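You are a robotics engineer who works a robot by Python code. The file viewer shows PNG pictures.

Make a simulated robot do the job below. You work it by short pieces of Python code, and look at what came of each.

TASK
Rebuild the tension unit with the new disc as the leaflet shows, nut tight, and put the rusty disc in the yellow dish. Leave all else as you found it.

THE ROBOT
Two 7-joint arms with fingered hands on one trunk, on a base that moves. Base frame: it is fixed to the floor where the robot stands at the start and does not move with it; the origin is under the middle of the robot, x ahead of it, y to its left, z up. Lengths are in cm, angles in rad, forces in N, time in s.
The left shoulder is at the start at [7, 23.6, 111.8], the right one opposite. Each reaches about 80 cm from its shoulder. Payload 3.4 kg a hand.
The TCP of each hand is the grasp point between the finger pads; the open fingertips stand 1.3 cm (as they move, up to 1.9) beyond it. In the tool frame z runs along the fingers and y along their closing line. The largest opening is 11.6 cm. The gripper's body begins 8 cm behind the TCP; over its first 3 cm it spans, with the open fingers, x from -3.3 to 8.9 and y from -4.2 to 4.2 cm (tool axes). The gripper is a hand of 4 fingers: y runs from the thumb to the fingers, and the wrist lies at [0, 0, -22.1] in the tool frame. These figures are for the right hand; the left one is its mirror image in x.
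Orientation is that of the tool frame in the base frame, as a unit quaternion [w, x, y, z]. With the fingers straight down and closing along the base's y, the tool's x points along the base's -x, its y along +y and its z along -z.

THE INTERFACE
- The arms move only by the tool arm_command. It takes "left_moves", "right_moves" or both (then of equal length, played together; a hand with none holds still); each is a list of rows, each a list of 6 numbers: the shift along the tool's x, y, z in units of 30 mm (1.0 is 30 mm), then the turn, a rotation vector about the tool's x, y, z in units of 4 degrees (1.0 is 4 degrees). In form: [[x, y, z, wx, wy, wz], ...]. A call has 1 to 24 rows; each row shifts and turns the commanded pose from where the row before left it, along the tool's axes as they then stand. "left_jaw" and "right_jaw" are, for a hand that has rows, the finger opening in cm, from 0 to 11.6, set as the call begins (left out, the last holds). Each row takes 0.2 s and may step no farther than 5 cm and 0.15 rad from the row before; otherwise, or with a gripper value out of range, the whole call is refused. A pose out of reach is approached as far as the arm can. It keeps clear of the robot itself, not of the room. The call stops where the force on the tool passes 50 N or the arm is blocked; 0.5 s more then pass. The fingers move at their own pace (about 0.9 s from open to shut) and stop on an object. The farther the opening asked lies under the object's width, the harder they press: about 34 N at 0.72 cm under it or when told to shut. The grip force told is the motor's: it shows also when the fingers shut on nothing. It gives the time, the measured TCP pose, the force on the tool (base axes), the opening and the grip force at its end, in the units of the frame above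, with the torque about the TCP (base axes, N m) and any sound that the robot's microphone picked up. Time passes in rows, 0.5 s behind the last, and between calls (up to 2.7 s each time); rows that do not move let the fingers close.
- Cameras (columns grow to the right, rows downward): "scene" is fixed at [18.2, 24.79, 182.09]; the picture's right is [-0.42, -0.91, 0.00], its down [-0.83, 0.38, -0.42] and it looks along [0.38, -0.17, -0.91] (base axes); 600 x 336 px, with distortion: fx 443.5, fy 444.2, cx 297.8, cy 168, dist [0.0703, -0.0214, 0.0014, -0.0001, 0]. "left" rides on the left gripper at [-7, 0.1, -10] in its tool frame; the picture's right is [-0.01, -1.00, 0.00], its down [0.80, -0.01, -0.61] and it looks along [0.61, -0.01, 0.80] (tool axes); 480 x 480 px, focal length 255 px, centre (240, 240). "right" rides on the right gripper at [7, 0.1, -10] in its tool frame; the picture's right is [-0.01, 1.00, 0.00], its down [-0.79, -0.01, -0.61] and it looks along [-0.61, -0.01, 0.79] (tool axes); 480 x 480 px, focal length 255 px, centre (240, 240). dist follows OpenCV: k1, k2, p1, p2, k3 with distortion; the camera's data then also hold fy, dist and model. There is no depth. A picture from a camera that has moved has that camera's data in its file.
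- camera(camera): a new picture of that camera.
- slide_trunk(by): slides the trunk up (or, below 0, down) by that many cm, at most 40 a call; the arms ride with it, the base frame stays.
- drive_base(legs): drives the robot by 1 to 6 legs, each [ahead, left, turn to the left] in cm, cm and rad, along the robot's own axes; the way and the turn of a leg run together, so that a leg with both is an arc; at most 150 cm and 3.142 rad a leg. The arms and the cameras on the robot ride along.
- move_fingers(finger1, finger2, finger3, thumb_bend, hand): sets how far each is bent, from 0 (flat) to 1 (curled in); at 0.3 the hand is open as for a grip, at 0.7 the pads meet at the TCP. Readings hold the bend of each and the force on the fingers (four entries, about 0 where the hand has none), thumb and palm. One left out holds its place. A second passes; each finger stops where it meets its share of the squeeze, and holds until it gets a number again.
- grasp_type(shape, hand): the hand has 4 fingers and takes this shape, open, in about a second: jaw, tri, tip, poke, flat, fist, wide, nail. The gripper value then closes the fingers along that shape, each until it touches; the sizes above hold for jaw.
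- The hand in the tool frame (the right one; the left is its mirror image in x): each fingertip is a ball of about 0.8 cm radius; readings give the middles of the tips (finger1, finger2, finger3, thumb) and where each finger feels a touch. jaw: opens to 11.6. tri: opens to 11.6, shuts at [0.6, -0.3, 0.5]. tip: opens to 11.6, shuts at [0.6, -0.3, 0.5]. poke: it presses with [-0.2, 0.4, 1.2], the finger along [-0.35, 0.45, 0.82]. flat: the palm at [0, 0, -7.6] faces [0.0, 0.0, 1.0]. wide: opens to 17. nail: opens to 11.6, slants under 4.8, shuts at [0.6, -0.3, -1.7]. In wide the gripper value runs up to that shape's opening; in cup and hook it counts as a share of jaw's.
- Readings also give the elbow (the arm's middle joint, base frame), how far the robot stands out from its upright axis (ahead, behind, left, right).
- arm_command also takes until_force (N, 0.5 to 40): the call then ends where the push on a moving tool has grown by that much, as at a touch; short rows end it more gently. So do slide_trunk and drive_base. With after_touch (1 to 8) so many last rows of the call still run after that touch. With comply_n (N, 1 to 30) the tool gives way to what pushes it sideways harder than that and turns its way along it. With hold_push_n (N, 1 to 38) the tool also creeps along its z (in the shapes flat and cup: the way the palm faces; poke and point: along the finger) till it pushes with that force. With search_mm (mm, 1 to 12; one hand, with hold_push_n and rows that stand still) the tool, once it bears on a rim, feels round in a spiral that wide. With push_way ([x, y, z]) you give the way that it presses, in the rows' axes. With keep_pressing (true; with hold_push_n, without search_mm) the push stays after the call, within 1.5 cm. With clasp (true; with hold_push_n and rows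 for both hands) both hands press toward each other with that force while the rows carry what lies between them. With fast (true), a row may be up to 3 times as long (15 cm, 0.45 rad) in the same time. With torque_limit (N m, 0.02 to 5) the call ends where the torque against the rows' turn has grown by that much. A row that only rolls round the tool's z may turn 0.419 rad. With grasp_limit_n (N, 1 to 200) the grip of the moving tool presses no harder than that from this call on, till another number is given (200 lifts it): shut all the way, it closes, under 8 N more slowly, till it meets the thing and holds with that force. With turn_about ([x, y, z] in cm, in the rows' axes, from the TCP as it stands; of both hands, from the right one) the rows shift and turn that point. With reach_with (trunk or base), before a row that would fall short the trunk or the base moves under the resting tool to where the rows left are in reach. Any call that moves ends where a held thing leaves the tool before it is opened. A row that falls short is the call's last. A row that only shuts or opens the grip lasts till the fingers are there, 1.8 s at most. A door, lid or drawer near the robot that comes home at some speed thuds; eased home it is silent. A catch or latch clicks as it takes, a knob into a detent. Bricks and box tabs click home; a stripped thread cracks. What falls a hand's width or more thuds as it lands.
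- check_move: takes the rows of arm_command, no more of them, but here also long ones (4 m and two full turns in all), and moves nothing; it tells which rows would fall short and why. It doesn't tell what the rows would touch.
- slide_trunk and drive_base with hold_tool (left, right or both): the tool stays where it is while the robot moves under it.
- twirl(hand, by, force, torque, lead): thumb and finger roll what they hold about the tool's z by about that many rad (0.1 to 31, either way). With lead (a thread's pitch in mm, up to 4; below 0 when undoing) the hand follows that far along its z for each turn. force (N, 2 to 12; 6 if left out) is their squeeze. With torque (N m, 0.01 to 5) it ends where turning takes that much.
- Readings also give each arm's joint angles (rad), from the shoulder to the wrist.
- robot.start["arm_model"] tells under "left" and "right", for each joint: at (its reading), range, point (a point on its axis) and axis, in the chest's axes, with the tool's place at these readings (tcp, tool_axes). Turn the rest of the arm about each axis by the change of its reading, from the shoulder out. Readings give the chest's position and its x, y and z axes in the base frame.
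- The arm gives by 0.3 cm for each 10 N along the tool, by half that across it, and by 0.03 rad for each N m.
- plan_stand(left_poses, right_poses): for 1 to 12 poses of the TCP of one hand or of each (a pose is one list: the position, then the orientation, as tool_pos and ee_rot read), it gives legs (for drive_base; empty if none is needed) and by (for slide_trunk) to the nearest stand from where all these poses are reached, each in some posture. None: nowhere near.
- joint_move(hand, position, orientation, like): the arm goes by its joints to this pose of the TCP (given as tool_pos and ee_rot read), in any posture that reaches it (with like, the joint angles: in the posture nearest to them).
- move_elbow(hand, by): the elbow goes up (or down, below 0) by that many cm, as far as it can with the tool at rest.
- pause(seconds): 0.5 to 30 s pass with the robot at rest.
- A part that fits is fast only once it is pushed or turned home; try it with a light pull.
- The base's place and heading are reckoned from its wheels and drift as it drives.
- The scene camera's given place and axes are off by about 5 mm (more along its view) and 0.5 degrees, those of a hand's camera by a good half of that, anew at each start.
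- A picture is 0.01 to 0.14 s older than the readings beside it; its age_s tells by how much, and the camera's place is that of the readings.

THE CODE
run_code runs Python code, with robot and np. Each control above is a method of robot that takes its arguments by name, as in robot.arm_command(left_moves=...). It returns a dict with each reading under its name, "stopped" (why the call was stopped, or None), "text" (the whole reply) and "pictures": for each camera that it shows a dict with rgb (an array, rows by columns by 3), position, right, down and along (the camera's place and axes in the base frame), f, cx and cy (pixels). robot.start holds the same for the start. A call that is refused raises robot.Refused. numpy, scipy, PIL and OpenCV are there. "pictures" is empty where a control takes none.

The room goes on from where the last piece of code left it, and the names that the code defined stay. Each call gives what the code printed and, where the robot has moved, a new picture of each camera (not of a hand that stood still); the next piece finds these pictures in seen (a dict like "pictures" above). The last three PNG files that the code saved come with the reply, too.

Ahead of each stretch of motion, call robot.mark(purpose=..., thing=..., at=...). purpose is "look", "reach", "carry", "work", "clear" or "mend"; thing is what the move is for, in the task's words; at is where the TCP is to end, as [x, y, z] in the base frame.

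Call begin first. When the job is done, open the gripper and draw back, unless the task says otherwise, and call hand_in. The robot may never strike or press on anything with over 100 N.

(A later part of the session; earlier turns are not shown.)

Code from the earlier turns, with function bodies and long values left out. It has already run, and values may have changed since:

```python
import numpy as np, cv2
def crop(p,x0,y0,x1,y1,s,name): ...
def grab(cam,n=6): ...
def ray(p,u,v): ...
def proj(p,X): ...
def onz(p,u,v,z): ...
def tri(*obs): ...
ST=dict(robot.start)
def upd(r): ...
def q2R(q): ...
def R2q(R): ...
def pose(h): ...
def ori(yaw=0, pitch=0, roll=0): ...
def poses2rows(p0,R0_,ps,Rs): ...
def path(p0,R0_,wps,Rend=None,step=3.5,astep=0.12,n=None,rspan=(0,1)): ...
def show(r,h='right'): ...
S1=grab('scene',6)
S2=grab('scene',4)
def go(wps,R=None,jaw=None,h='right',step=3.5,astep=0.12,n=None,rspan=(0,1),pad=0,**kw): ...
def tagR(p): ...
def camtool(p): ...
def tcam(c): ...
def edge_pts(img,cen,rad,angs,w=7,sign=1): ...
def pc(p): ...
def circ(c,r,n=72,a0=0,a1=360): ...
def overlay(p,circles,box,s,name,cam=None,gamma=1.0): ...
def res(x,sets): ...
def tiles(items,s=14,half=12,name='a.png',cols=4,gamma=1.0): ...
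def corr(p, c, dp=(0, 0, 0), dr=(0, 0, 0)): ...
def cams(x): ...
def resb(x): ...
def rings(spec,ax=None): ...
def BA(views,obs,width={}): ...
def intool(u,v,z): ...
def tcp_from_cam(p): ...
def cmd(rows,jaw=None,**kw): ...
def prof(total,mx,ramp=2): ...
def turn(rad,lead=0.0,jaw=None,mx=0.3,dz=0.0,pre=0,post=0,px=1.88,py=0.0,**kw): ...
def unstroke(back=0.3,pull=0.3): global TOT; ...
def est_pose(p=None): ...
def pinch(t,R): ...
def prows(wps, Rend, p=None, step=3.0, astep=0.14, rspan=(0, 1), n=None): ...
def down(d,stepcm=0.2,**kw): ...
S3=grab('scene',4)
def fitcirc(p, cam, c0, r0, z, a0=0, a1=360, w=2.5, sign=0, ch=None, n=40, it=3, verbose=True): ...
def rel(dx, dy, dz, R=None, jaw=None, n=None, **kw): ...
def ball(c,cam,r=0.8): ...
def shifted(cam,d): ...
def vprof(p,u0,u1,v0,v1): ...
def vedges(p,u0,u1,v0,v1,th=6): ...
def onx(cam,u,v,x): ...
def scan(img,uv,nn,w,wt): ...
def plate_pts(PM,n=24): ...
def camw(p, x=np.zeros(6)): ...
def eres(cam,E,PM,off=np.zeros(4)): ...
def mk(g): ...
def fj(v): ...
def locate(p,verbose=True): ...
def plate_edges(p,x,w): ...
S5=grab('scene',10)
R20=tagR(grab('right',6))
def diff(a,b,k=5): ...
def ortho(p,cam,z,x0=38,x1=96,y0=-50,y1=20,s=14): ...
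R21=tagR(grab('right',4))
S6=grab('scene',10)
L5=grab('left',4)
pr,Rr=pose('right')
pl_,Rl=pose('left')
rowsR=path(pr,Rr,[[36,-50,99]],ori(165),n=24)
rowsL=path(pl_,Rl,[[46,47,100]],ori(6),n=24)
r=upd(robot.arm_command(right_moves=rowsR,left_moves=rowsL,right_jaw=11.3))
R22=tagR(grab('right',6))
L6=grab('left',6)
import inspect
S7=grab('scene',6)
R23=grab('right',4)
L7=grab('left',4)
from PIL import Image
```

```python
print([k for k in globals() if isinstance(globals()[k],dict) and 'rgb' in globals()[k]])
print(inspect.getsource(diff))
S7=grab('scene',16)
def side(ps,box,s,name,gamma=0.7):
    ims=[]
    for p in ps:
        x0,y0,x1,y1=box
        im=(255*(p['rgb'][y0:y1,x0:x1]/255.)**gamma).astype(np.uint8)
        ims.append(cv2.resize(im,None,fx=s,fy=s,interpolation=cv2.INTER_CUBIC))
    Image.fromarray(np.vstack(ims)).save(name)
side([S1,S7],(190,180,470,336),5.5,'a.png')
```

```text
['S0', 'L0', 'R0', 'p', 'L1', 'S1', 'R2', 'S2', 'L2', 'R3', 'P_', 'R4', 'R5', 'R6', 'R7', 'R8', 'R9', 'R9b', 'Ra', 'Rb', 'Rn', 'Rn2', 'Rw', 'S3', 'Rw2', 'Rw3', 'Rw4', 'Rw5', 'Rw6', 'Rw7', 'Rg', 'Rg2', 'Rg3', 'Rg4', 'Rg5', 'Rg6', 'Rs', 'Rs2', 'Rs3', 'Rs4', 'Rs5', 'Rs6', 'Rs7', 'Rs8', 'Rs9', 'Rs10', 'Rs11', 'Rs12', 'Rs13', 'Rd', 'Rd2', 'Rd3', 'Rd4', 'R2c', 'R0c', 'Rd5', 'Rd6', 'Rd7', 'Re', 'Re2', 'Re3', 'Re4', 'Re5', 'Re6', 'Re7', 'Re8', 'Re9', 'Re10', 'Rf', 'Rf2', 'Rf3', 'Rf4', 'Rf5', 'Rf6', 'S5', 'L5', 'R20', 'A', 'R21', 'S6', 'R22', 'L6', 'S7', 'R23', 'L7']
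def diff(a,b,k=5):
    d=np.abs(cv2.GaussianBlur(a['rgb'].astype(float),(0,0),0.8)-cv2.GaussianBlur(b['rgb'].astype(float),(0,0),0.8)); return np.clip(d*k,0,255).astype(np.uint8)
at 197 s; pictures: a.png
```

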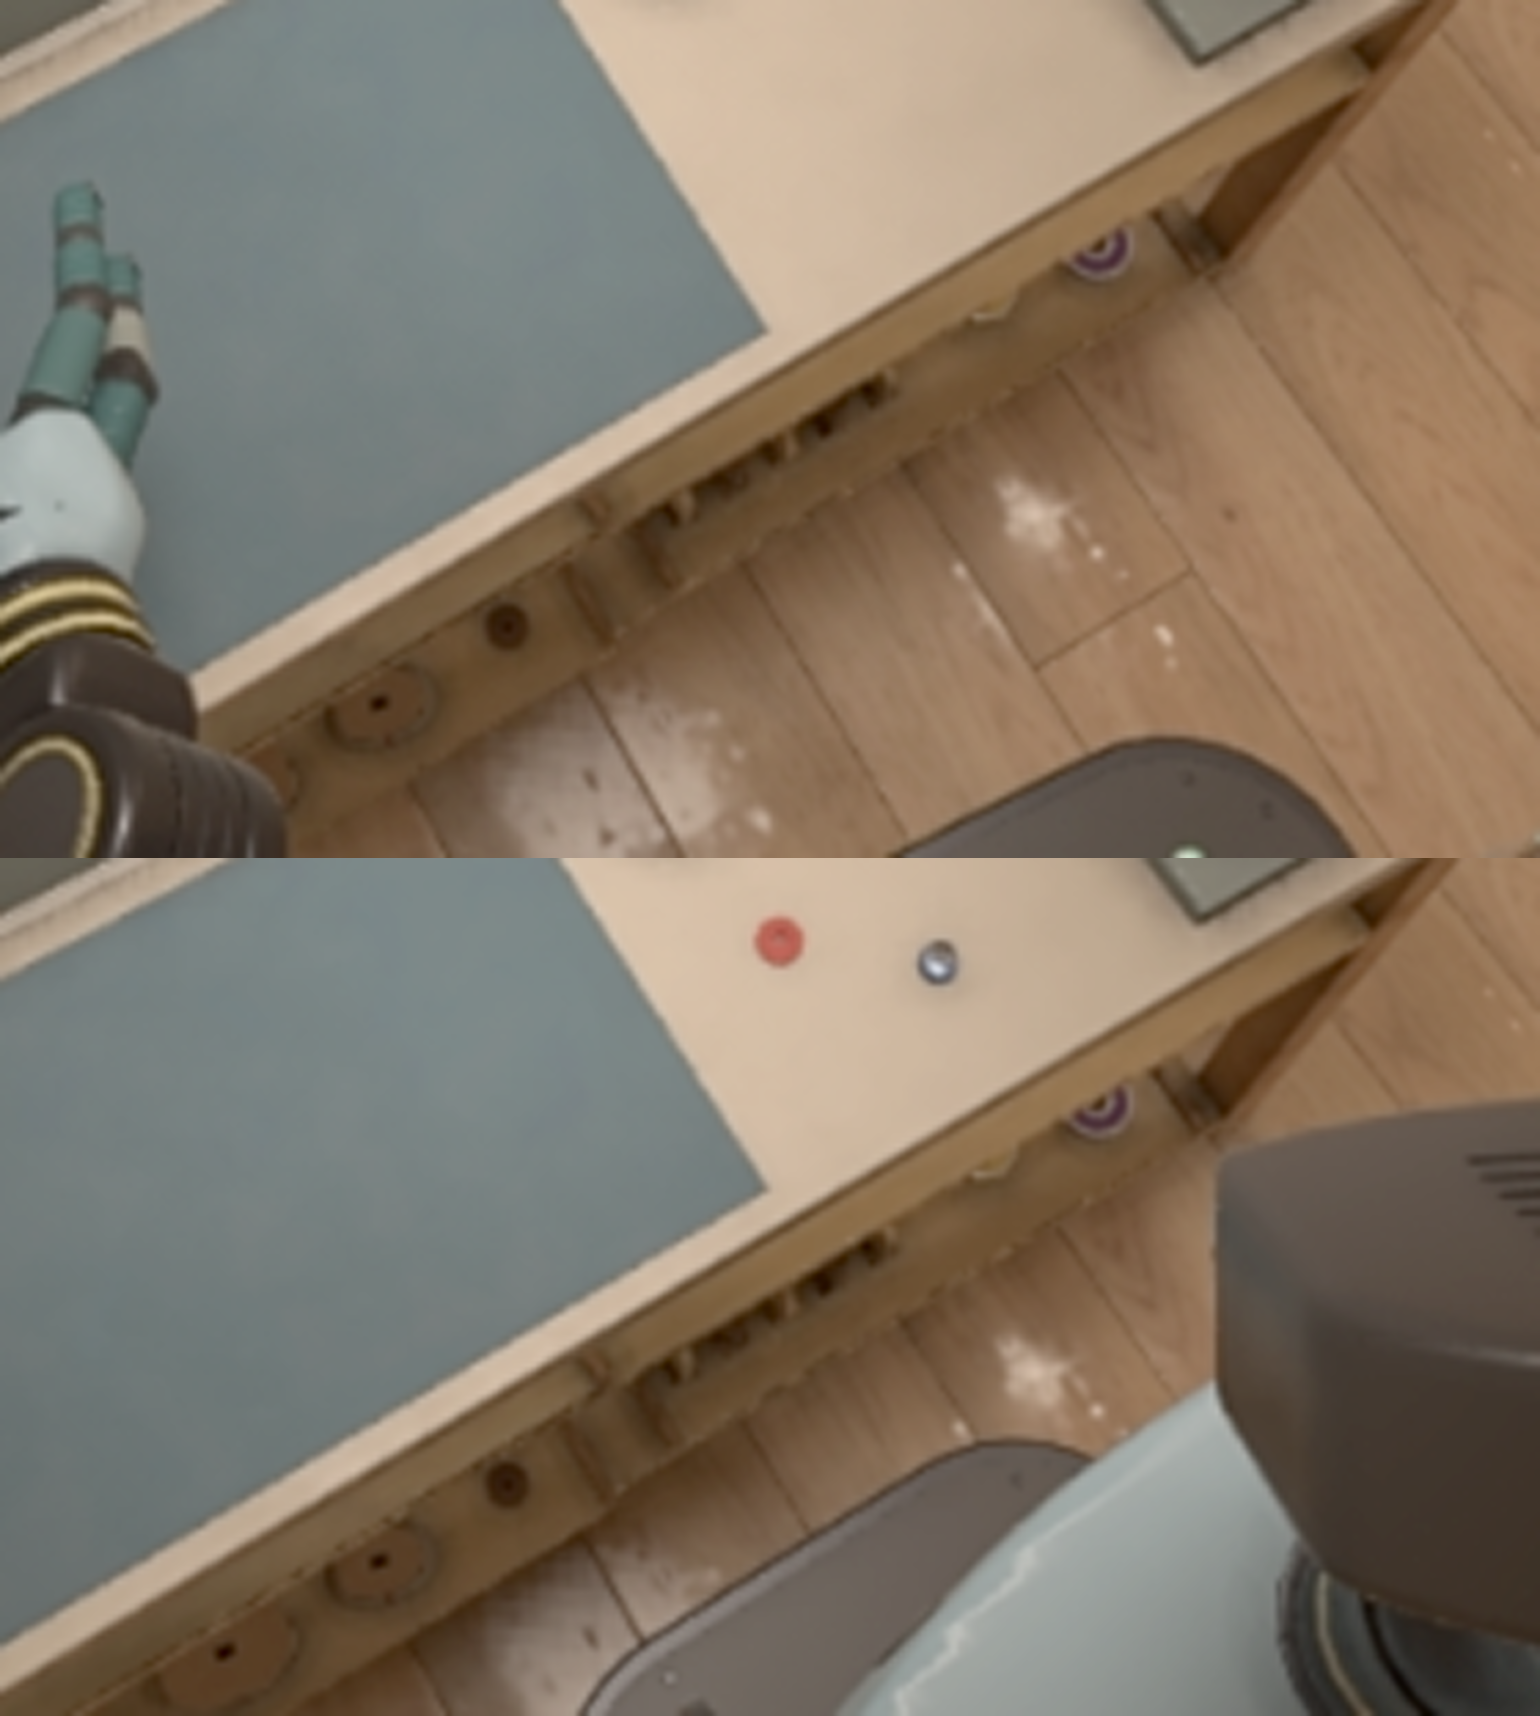

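```python
tiles([(S1,331,276,'S1'),(S2,331,276,'S2'),(S3,331,276,'S3'),(S5,331,276,'S5'),(S6,331,276,'S6'),(S7,331,276,'S7')],s=16,half=14,name='a.png',cols=3,gamma=0.6)
Image.fromarray(cv2.resize(diff(S3,S7,10)[180:336,190:470],None,fx=5,fy=5,interpolation=cv2.INTER_CUBIC)).save('b.png')
for z in (0,0.5,1,8,10): print(z,onz(S7,331.5,276.4,z))
```

```text
0 [44.69894178 -2.29330867  0.        ]
0.5 [44.62617847 -2.21894075  0.5       ]
1 [44.55341516 -2.14457283  1.        ]
8 [43.53472884 -1.10342197  8.        ]
10 [43.2436756  -0.80595029 10.        ]
at 197 s; pictures: a.png, b.png
```

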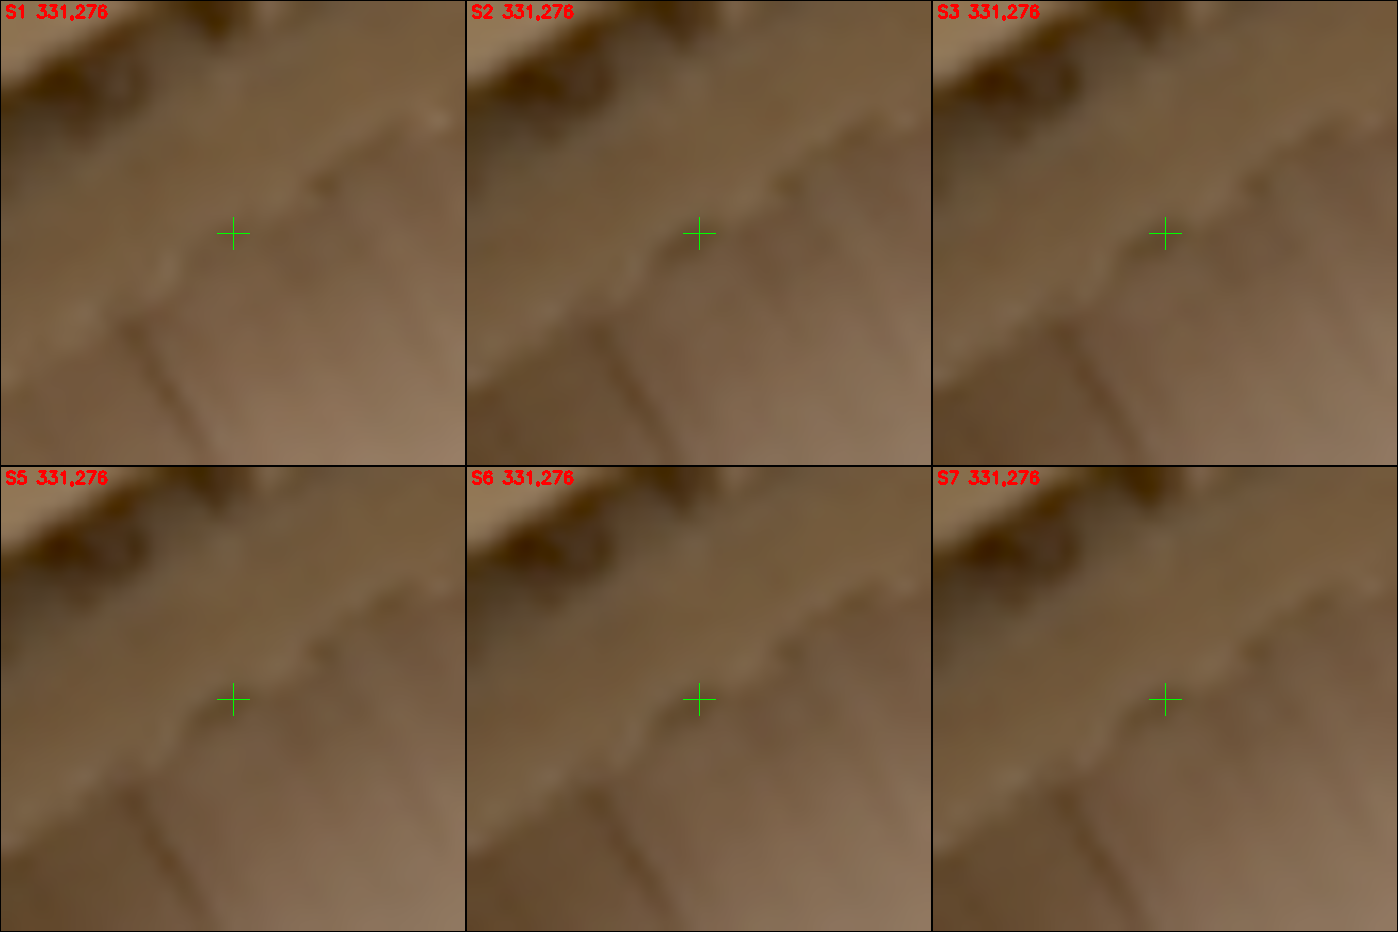

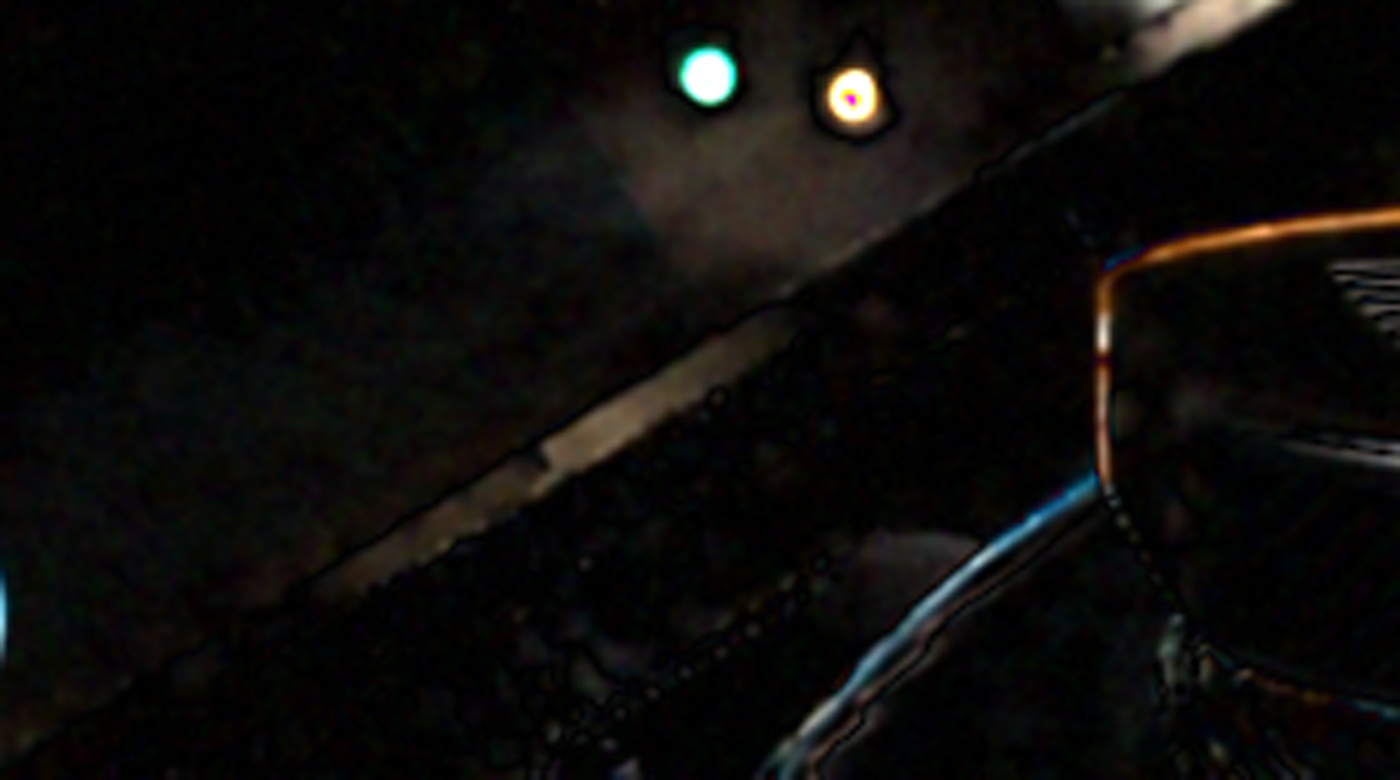

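```python
R23=grab('right',16); L7=grab('left',16)
def yel(p):
    a=cv2.GaussianBlur(p['rgb'].astype(float),(0,0),0.7)+2
    y=np.log(a[...,1]/a[...,2])-0.0*np.log(a[...,0]/a[...,1])
    y=y-cv2.medianBlur(y.astype(np.float32),5)*0-cv2.GaussianBlur(y,(0,0),5)
    return np.clip(128+y*900,0,255).astype(np.uint8)
crop(R23,0,0,260,260,5.5,'a.png'); crop(R23,220,0,480,260,5.5,'b.png'); crop(R23,100,200,380,420,5.5,'c.png')
```

```text
at 197 s; pictures: a.png, b.png, c.png
```

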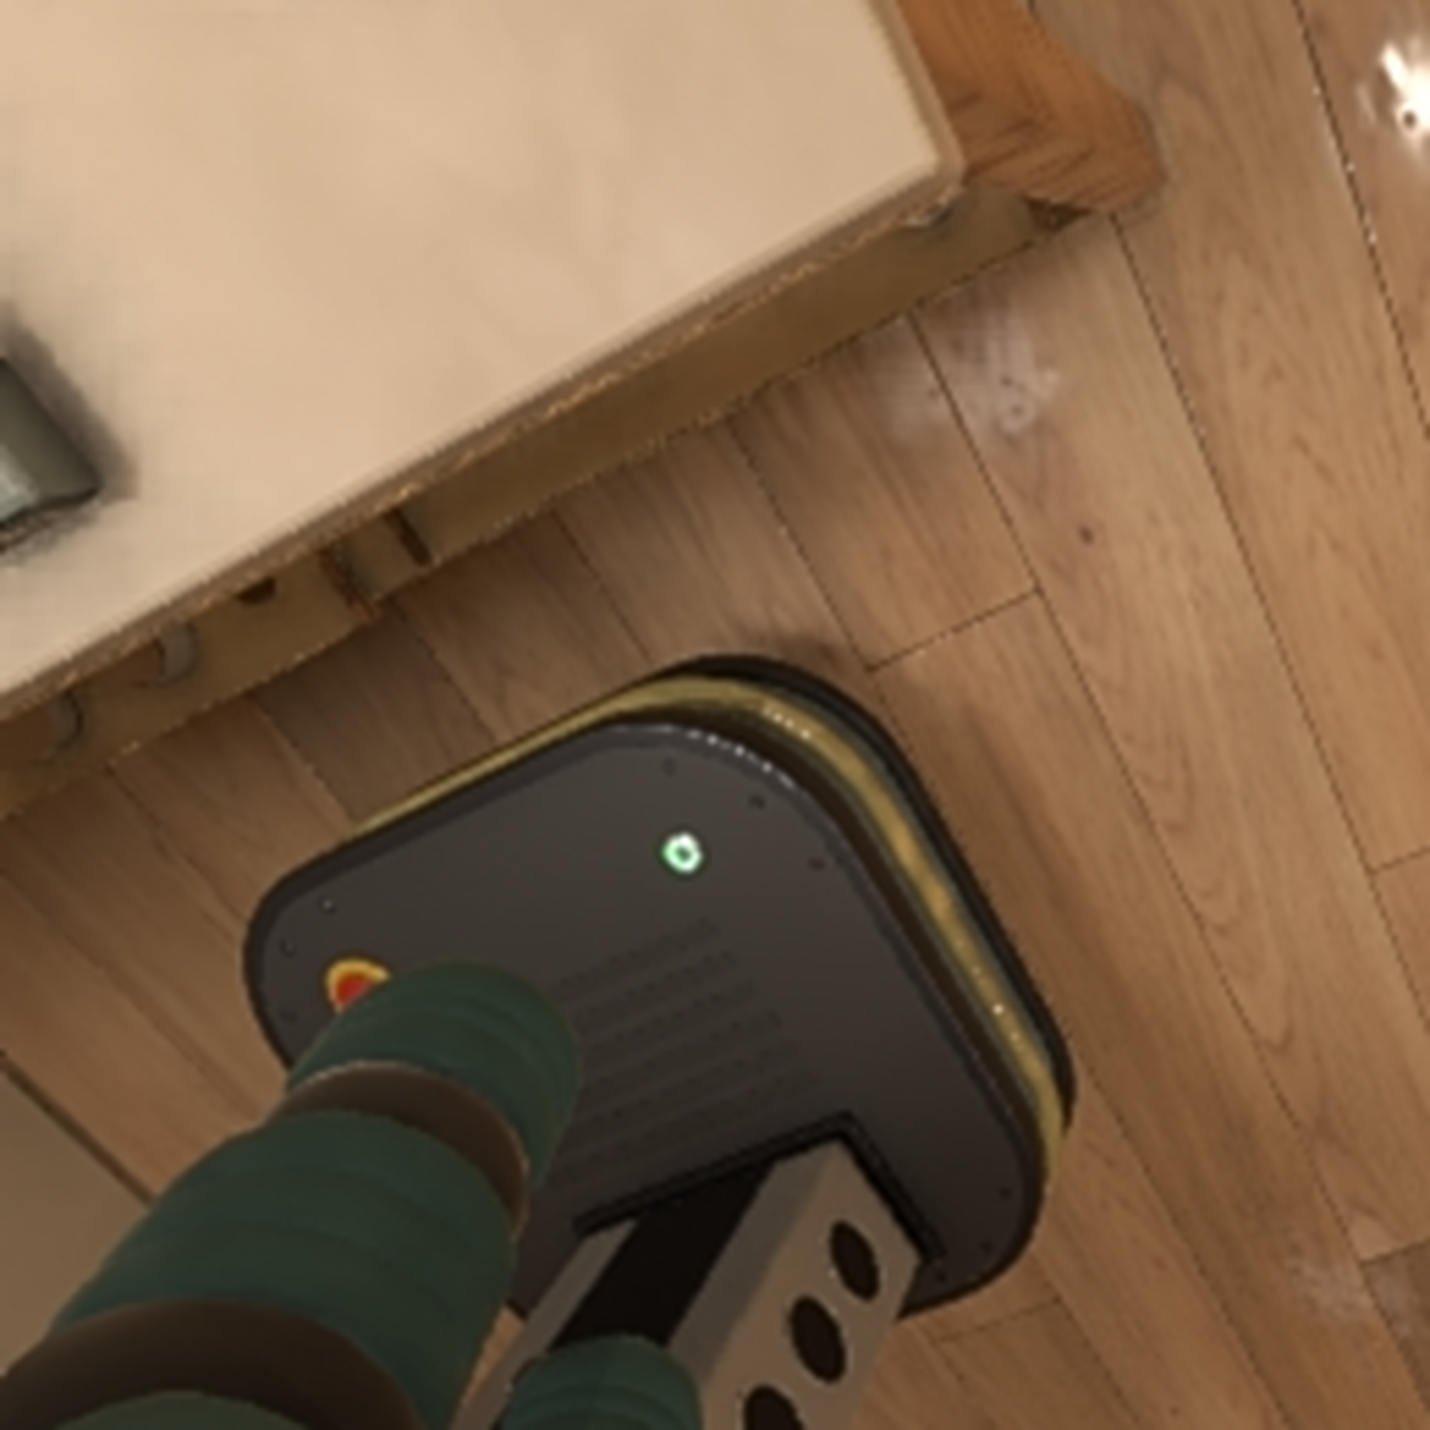

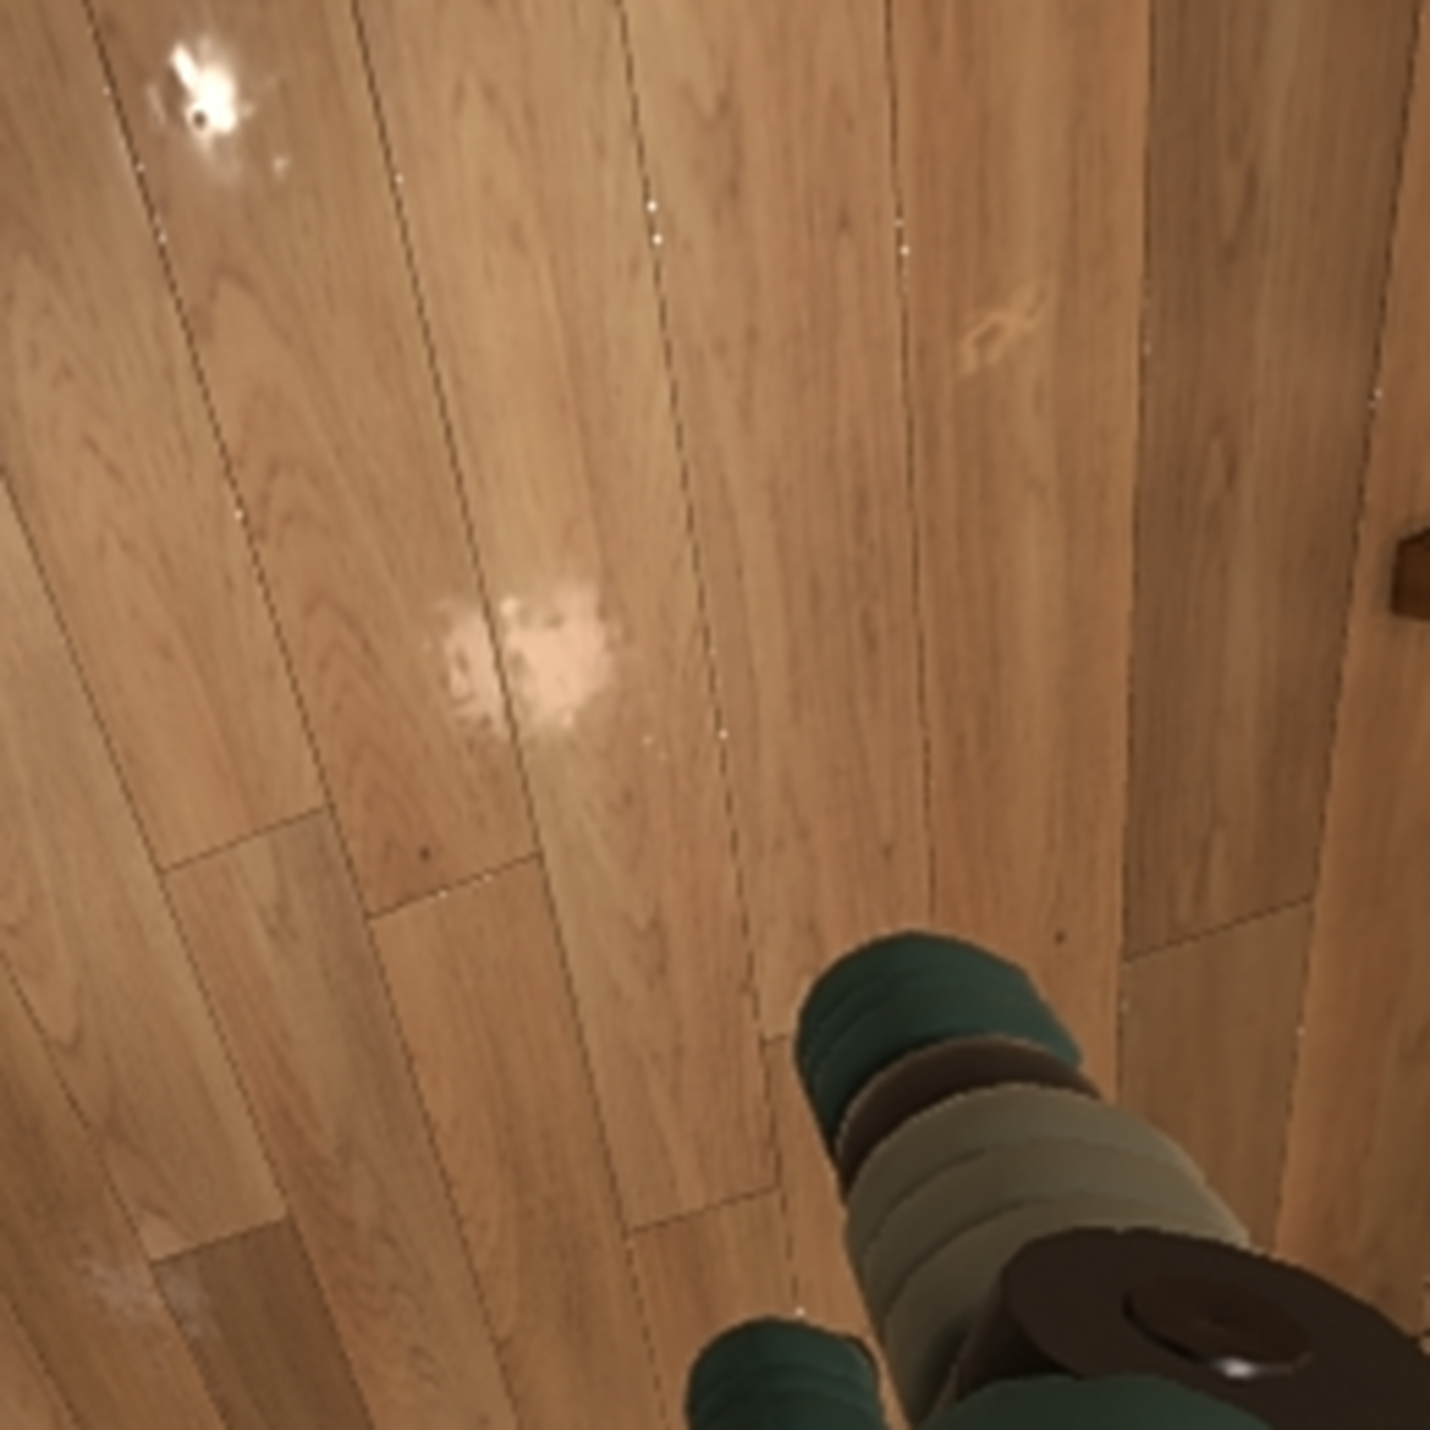

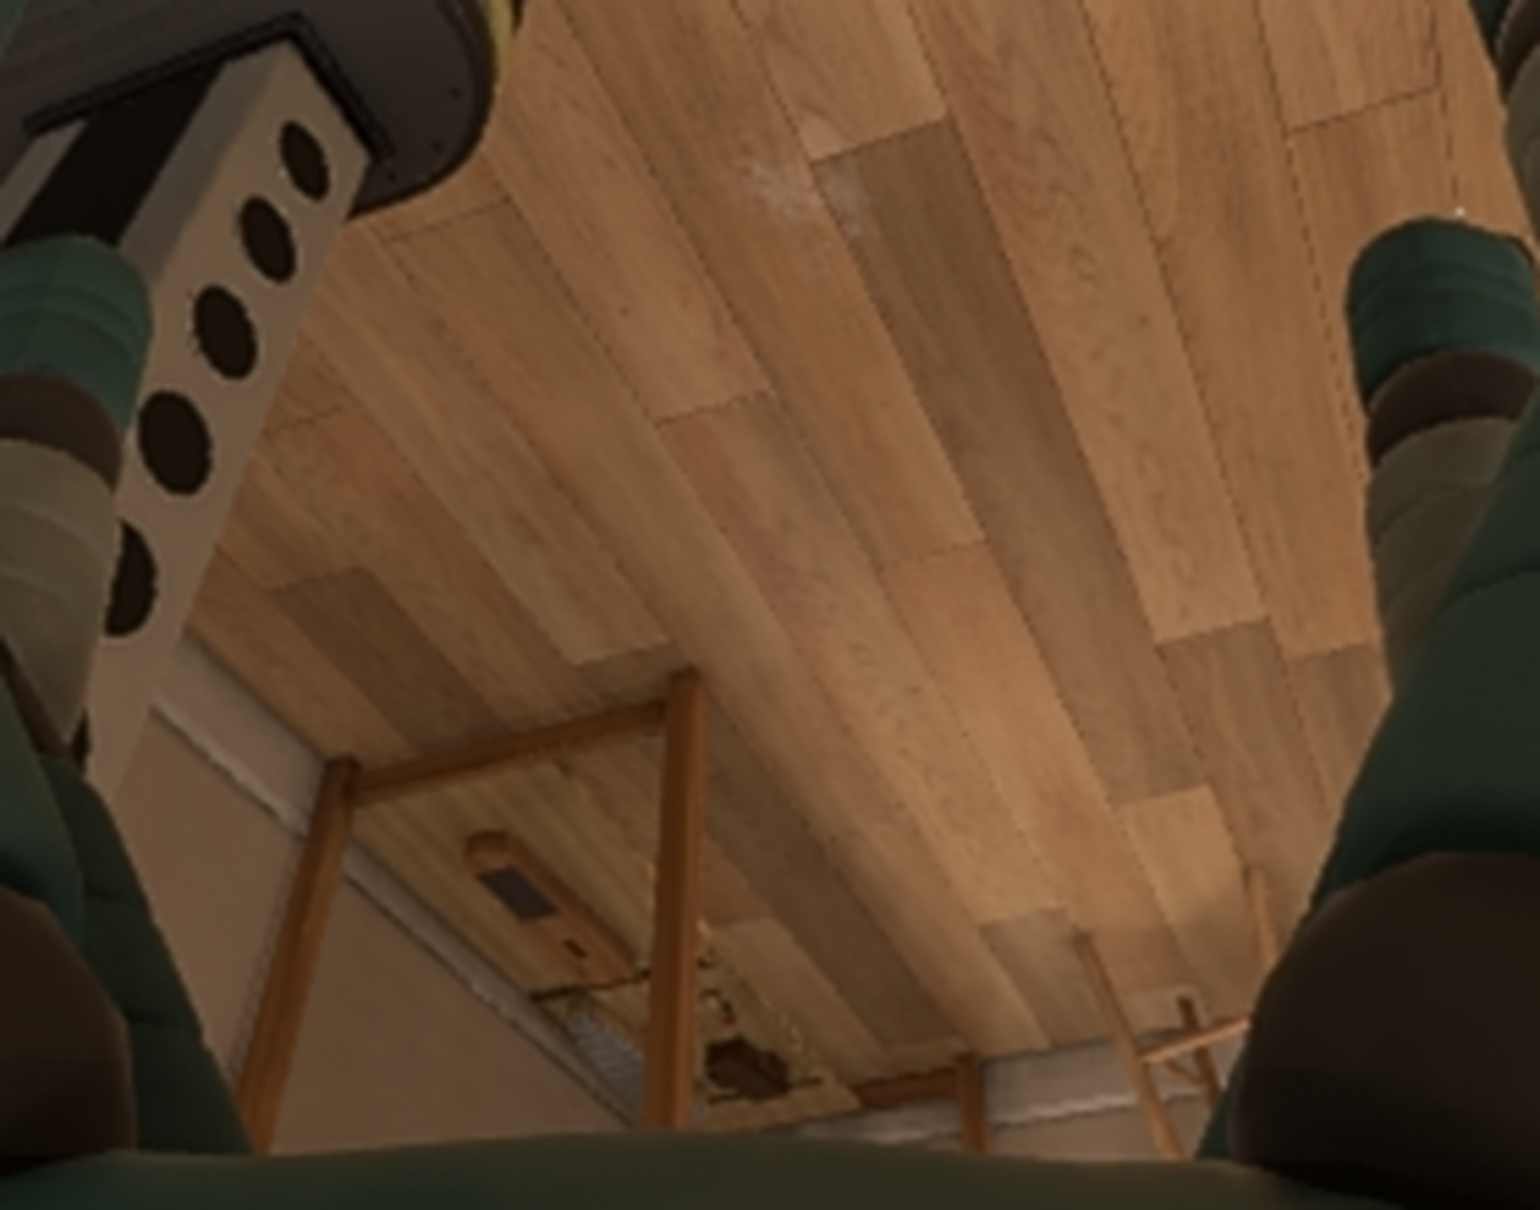

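```python
def hp(a,b,k=25):
    d=a['rgb'].astype(np.float32)-b['rgb'].astype(np.float32)
    d=cv2.GaussianBlur(d,(0,0),1.2)-cv2.GaussianBlur(d,(0,0),5)
    return np.clip(128+d*k,0,255).astype(np.uint8)
Image.fromarray(cv2.resize(hp(S5,S7,20),None,fx=3,fy=3,interpolation=cv2.INTER_CUBIC)).save('a.png')
Image.fromarray(cv2.resize(hp(S7,S1,6),None,fx=3,fy=3,interpolation=cv2.INTER_CUBIC)).save('b.png')
crop(S5,0,0,600,336,3,'c.png')
for k in ('S5','L5','R20','R21','S6','R22','L6'):
    p=globals()[k]; print(k,{a:b for a,b in p.items() if a not in('rgb','right','down','dist')})
```

```text
S5 {'position': array([ 18.2 ,  24.79, 182.09]), 'along': array([ 0.3791, -0.1732, -0.909 ]), 'f': 443.5, 'cx': 297.8, 'cy': 168.0, 'fy': 444.2, 'model': 'radial', 'age_s': 0.077}
L5 {'position': array([ 49.49,  42.54, 111.72]), 'along': array([ 0.4093,  0.0776, -0.9091]), 'f': 254.8, 'cx': 240.0, 'cy': 240.0, 'age_s': 0.089}
R20 {'position': array([ 46.09, -23.22,  96.99]), 'along': array([ 0.4918,  0.3587, -0.7934]), 'f': 254.8, 'cx': 240.0, 'cy': 240.0, 'age_s': 0.094, 'tp': array([ 51.57, -19.02,  86.85]), 'tR': Rotation.from_matrix(array([[-8.05281571e-01, -5.92892562e-01,  2.80040886e-05],
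                            [-5.92880561e-01,  8.05265569e-01,  6.32492344e-03],
                            [-3.77255079e-03,  5.07674120e-03, -9.99979997e-01]])), 'tips': array([[ 1.92,  0.96, -1.8 ],
       [-1.95,  0.61, -1.67],
       [-1.98, -0.73, -1.66],
       [ 1.93, -0.79, -1.8 ]])}
R21 {'position': array([ 42.82, -30.65, 107.01]), 'along': array([ 0.6054,  0.0608, -0.7935]), 'f': 254.8, 'cx': 240.0, 'cy': 240.0, 'age_s': 0.069, 'tp': array([ 49.88, -30.08,  96.95]), 'tR': Rotation.from_matrix(array([[-0.99437863, -0.10581891,  0.00367498],
                            [-0.10579493,  0.99436863,  0.0062009 ],
                            [-0.00431045,  0.00577725, -0.99997402]])), 'tips': array([[ 1.93,  4.3 ,  0.33],
       [-1.82,  4.29,  0.25],
       [-1.92, -4.3 ,  0.29],
       [ 1.83, -4.28,  0.28]])}
S6 {'position': array([ 18.2 ,  24.79, 182.09]), 'along': array([ 0.3791, -0.1732, -0.909 ]), 'f': 443.5, 'cx': 297.8, 'cy': 168.0, 'fy': 444.2, 'model': 'radial', 'age_s': 0.083}
R22 {'position': array([ 42.62, -51.81, 109.19]), 'along': array([-0.5843,  0.1602, -0.7956]), 'f': 254.8, 'cx': 240.0, 'cy': 240.0, 'age_s': 0.096, 'tp': array([ 35.83, -49.87,  99.07]), 'tR': Rotation.from_matrix(array([[ 0.96513309, -0.26174495, -0.00277535],
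                            [-0.26175695, -0.96511708, -0.00568476],
                            [-0.00119058,  0.00621301, -0.99997999]])), 'tips': array([[ 1.96,  6.5 ,  0.42],
       [-1.97,  6.44,  0.47],
       [-1.86, -6.47,  0.41],
       [ 1.78, -6.45,  0.55]])}
L6 {'position': array([ 52.81,  47.58, 109.77]), 'along': array([-0.6014, -0.0722, -0.7956]), 'f': 254.8, 'cx': 240.0, 'cy': 240.0, 'age_s': 0.083}
at 197 s; pictures: a.png, b.png, c.png
```

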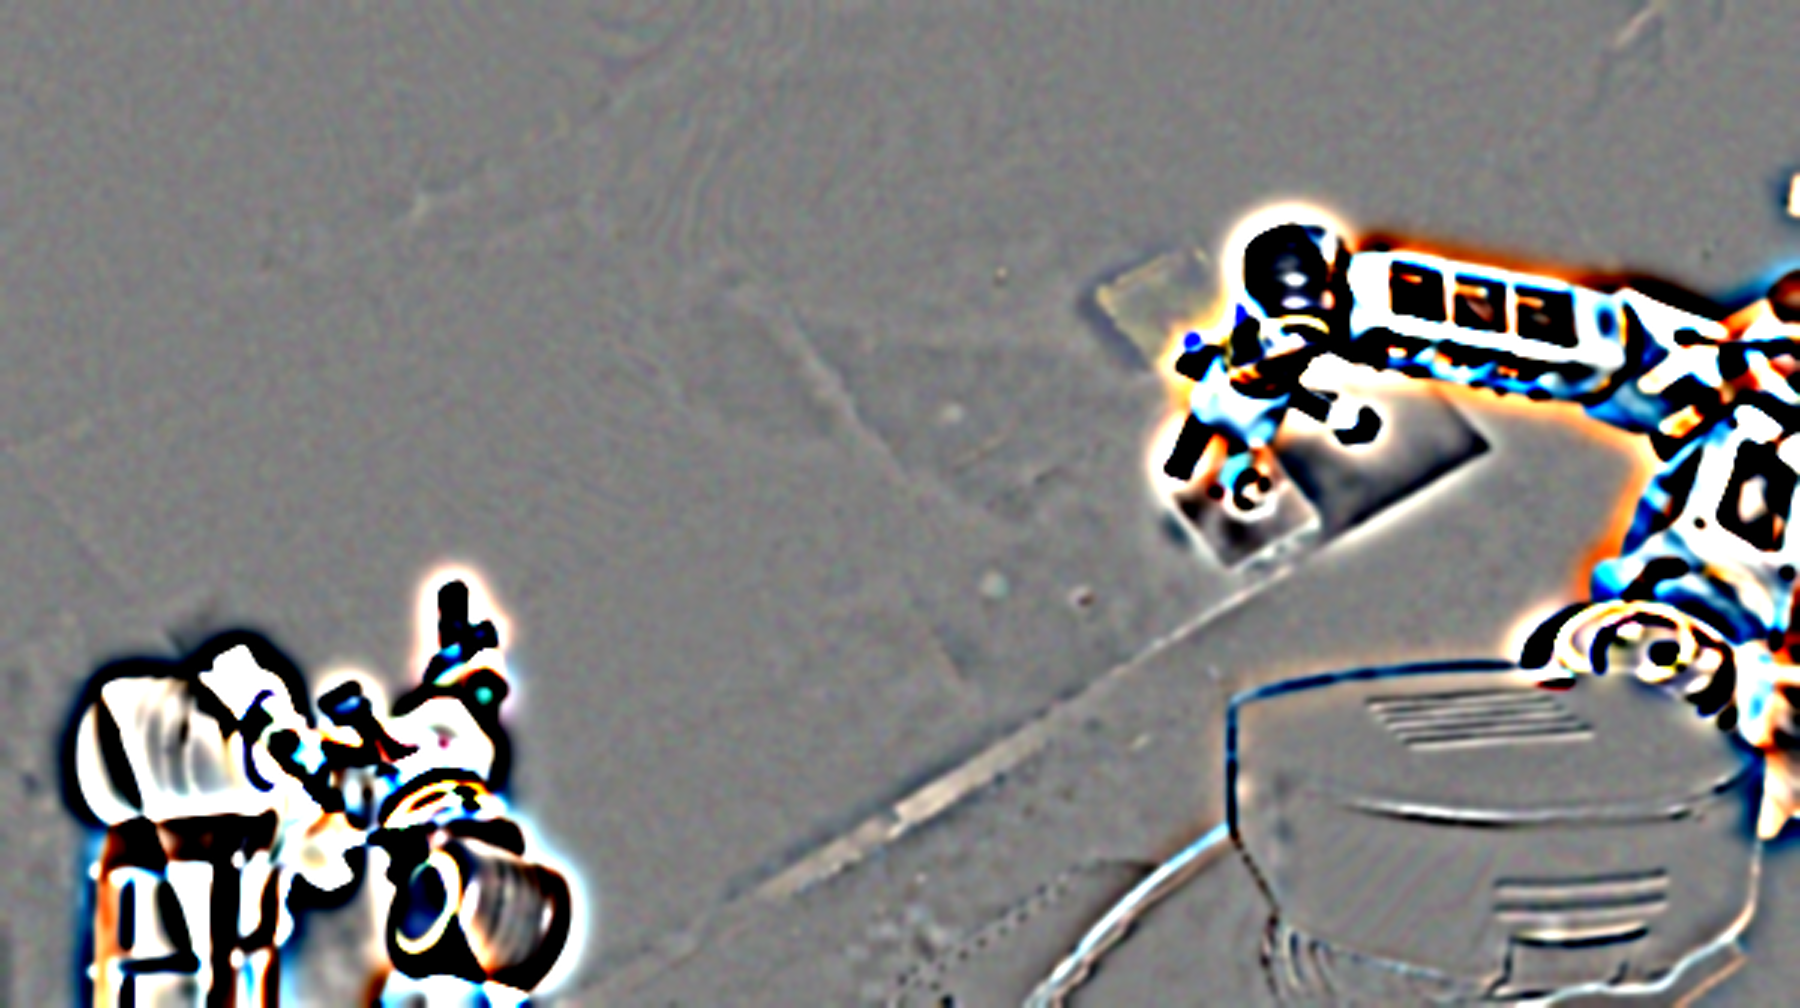

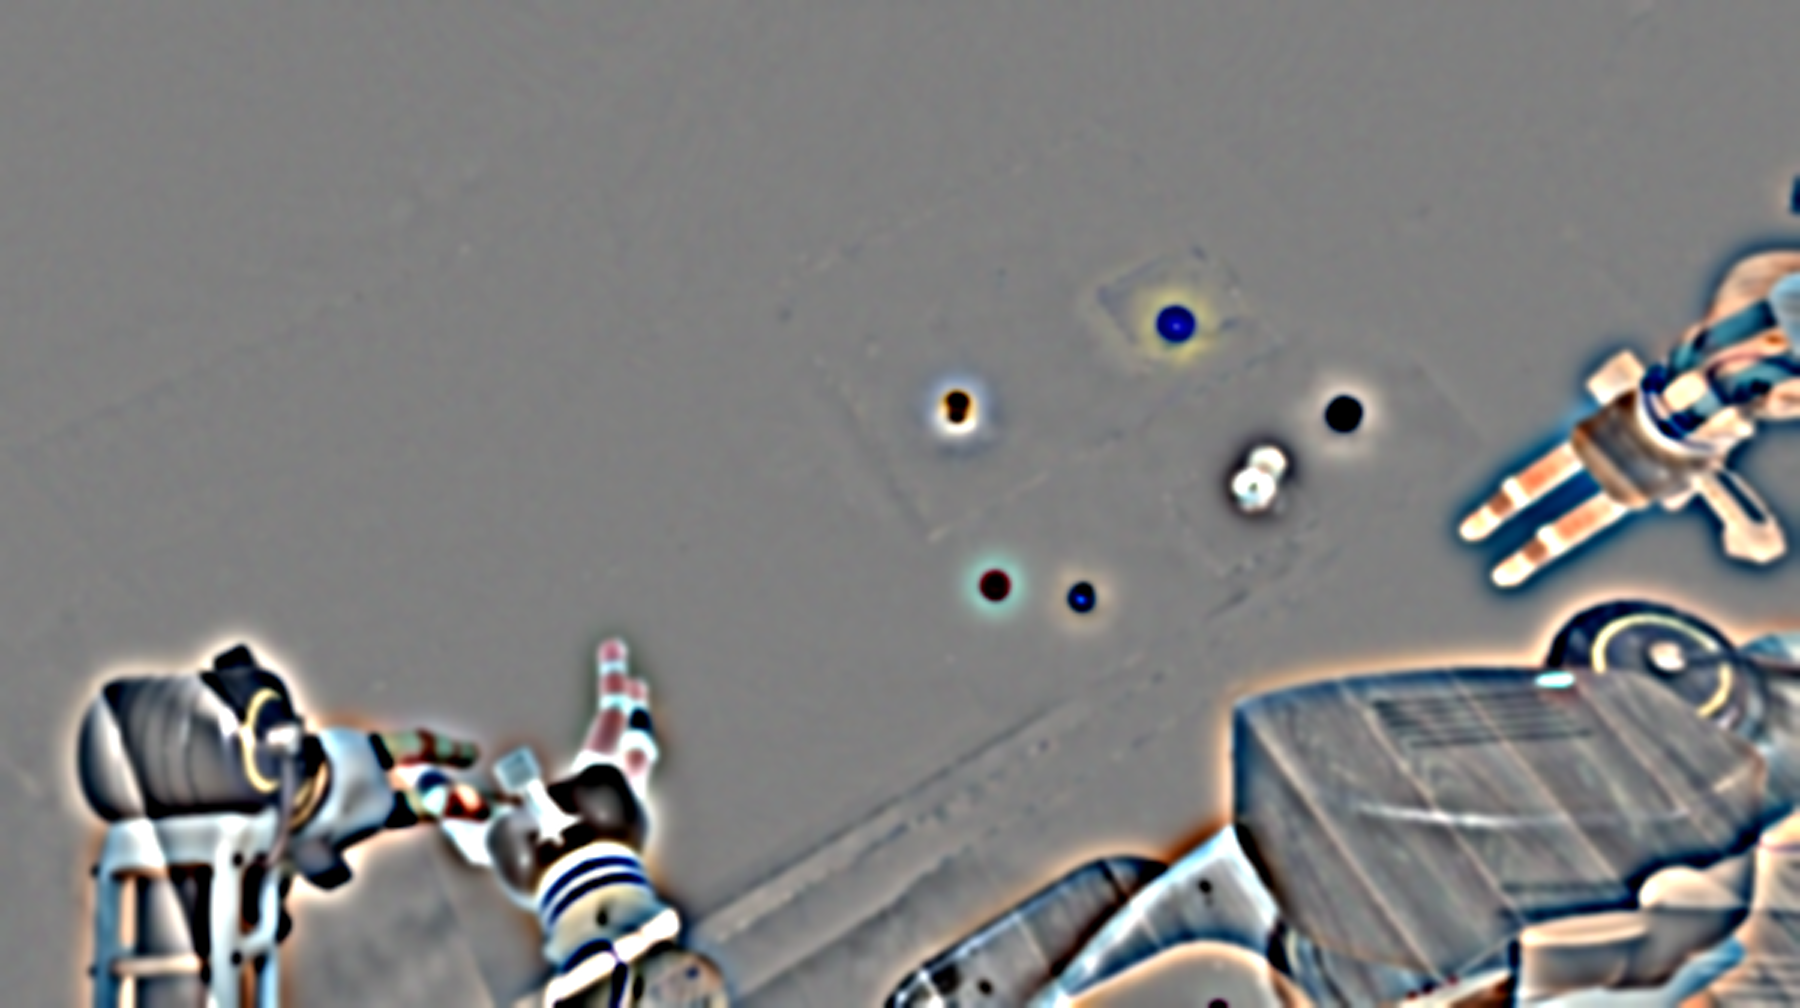

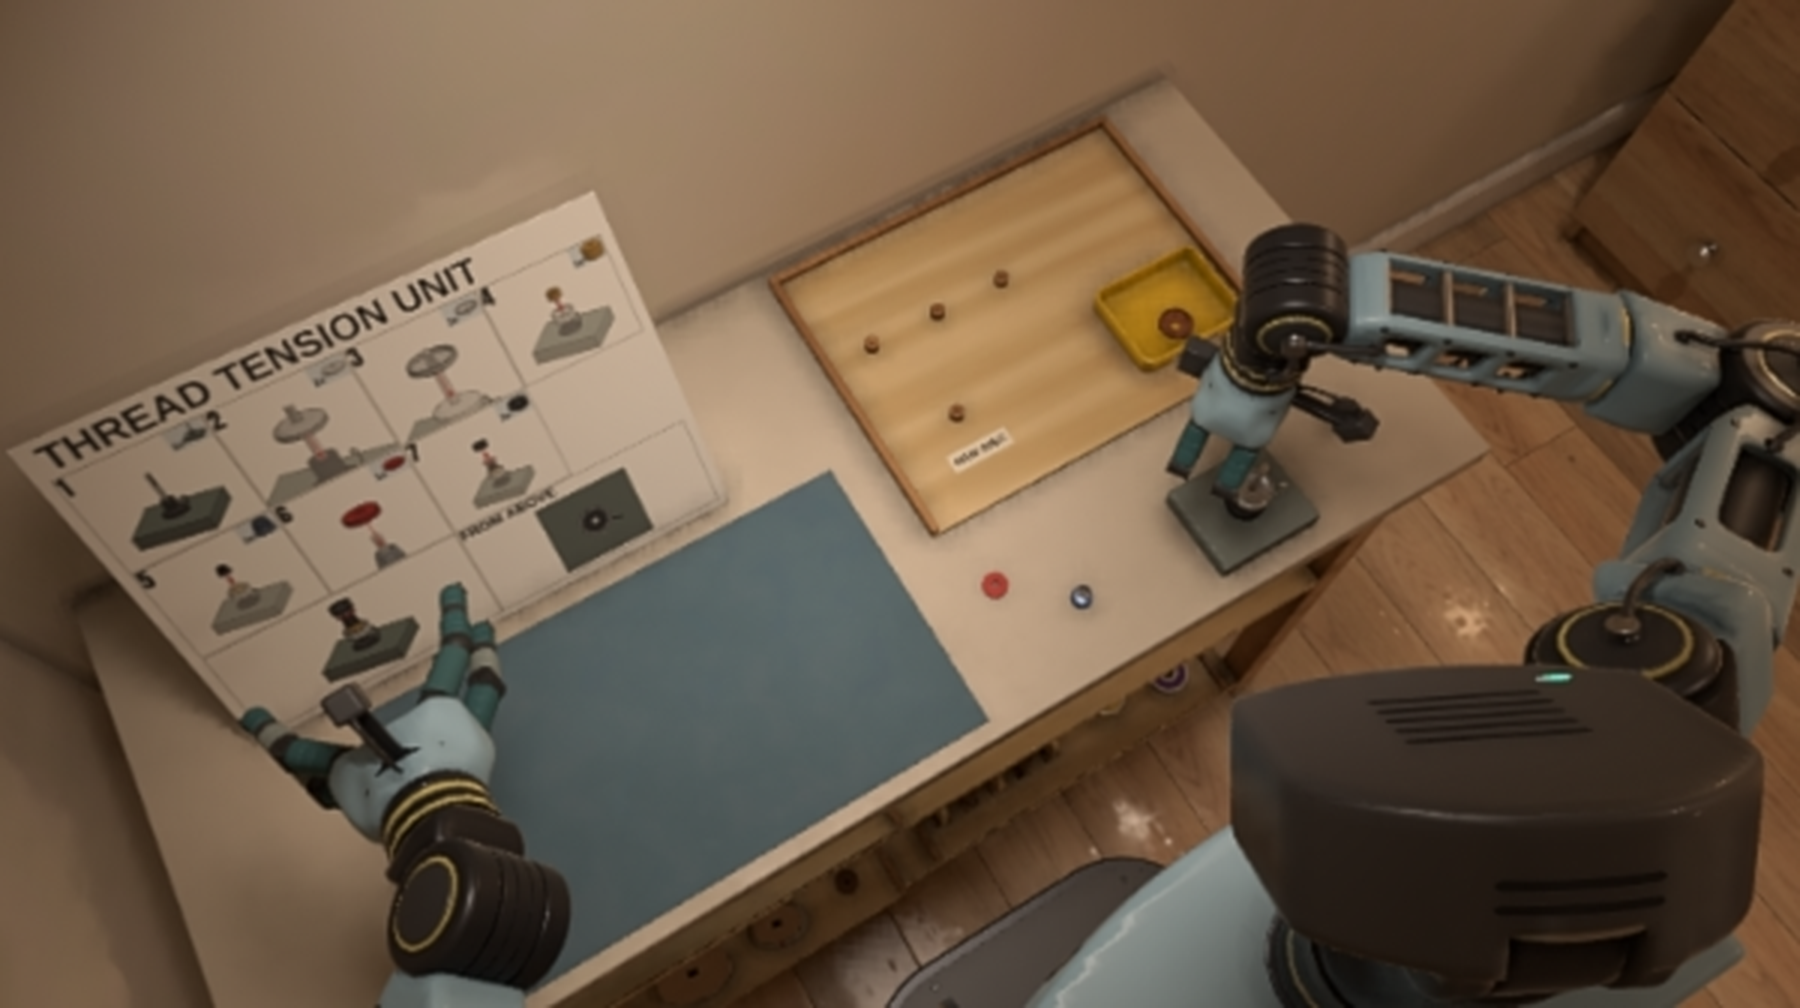

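```python
def gam(p,g): 
    q=dict(p); q['rgb']=(255*(p['rgb']/255.)**g).astype(np.uint8); return q
crop(gam(R20,0.8),0,0,480,480,3,'a.png'); crop(gam(L5,0.7),0,0,480,480,3,'b.png'); crop(gam(R21,0.8),0,0,480,480,3,'c.png')
print(ST['text'])
```

```text
clock: 197.3
left_tool_pos: [45.9, 46.86, 100.04]
left_ee_rot: [-0.001, -0.052, 0.999, -0.002]
left_wrist_force: [0.4, 0.0, 0.6]
left_wrist_torque: [0.01, 0.01, 0.03]
left_grip_width: 11.61
left_grip_force: 0.0
left_shape: jaw
left_bend: [0.3, 0.3, 0.3, 0.3]
left_finger forces: [0.0, 0.1, 0.0, 0.0, 0.1, 0.0]
left_fingertips: [[-1.93, 6.57, 0.48], [1.91, 6.66, 0.51], [1.91, -6.6, 0.46], [-1.9, -6.56, 0.46]]
left_joint angles: [1.571, 1.471, -1.225, 1.92, -1.445, 1.892, -1.098]
left_elbow: [17.92, 54.58, 112.07]
right_tool_pos: [35.83, -49.87, 99.07]
right_ee_rot: [0.003, 0.991, -0.132, -0.001]
right_wrist_force: [0.0, -0.6, 0.3]
right_wrist_torque: [-0.01, 0.02, -0.01]
right_grip_width: 11.29
right_grip_force: 0.0
right_shape: nail
right_bend: [0.31, 0.31, 0.31, 0.31]
right_finger forces: [0.0, 0.1, 0.0, 0.0, 0.0, 0.0]
right_fingertips: [[1.96, 6.5, 0.42], [-1.97, 6.44, 0.47], [-1.86, -6.47, 0.41], [1.78, -6.45, 0.55]]
right_joint angles: [1.319, 2.321, -1.143, 2.032, -1.314, 1.707, -1.44]
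right_elbow: [6.64, -42.8, 116.82]
left joints allow a turn about the tool's z of: [1.92, -4.014]
right joints allow a turn about the tool's z of: [4.538, -1.571]
trunk travel left (down, up): [-62.0, 32.0]
robot x, y, heading: [11.01, 3.05, 0.105]
stands out: [48.9, 26.3, 56.8, 63.1]
chest position: [10.86, 3.05, 111.22]
chest axes: [[0.9949, 0.1009, -0.0009], [-0.1009, 0.9949, 0.0002], [0.001, -0.0001, 1.0]]
at 197 s; pictures: a.png, b.png, c.png
```

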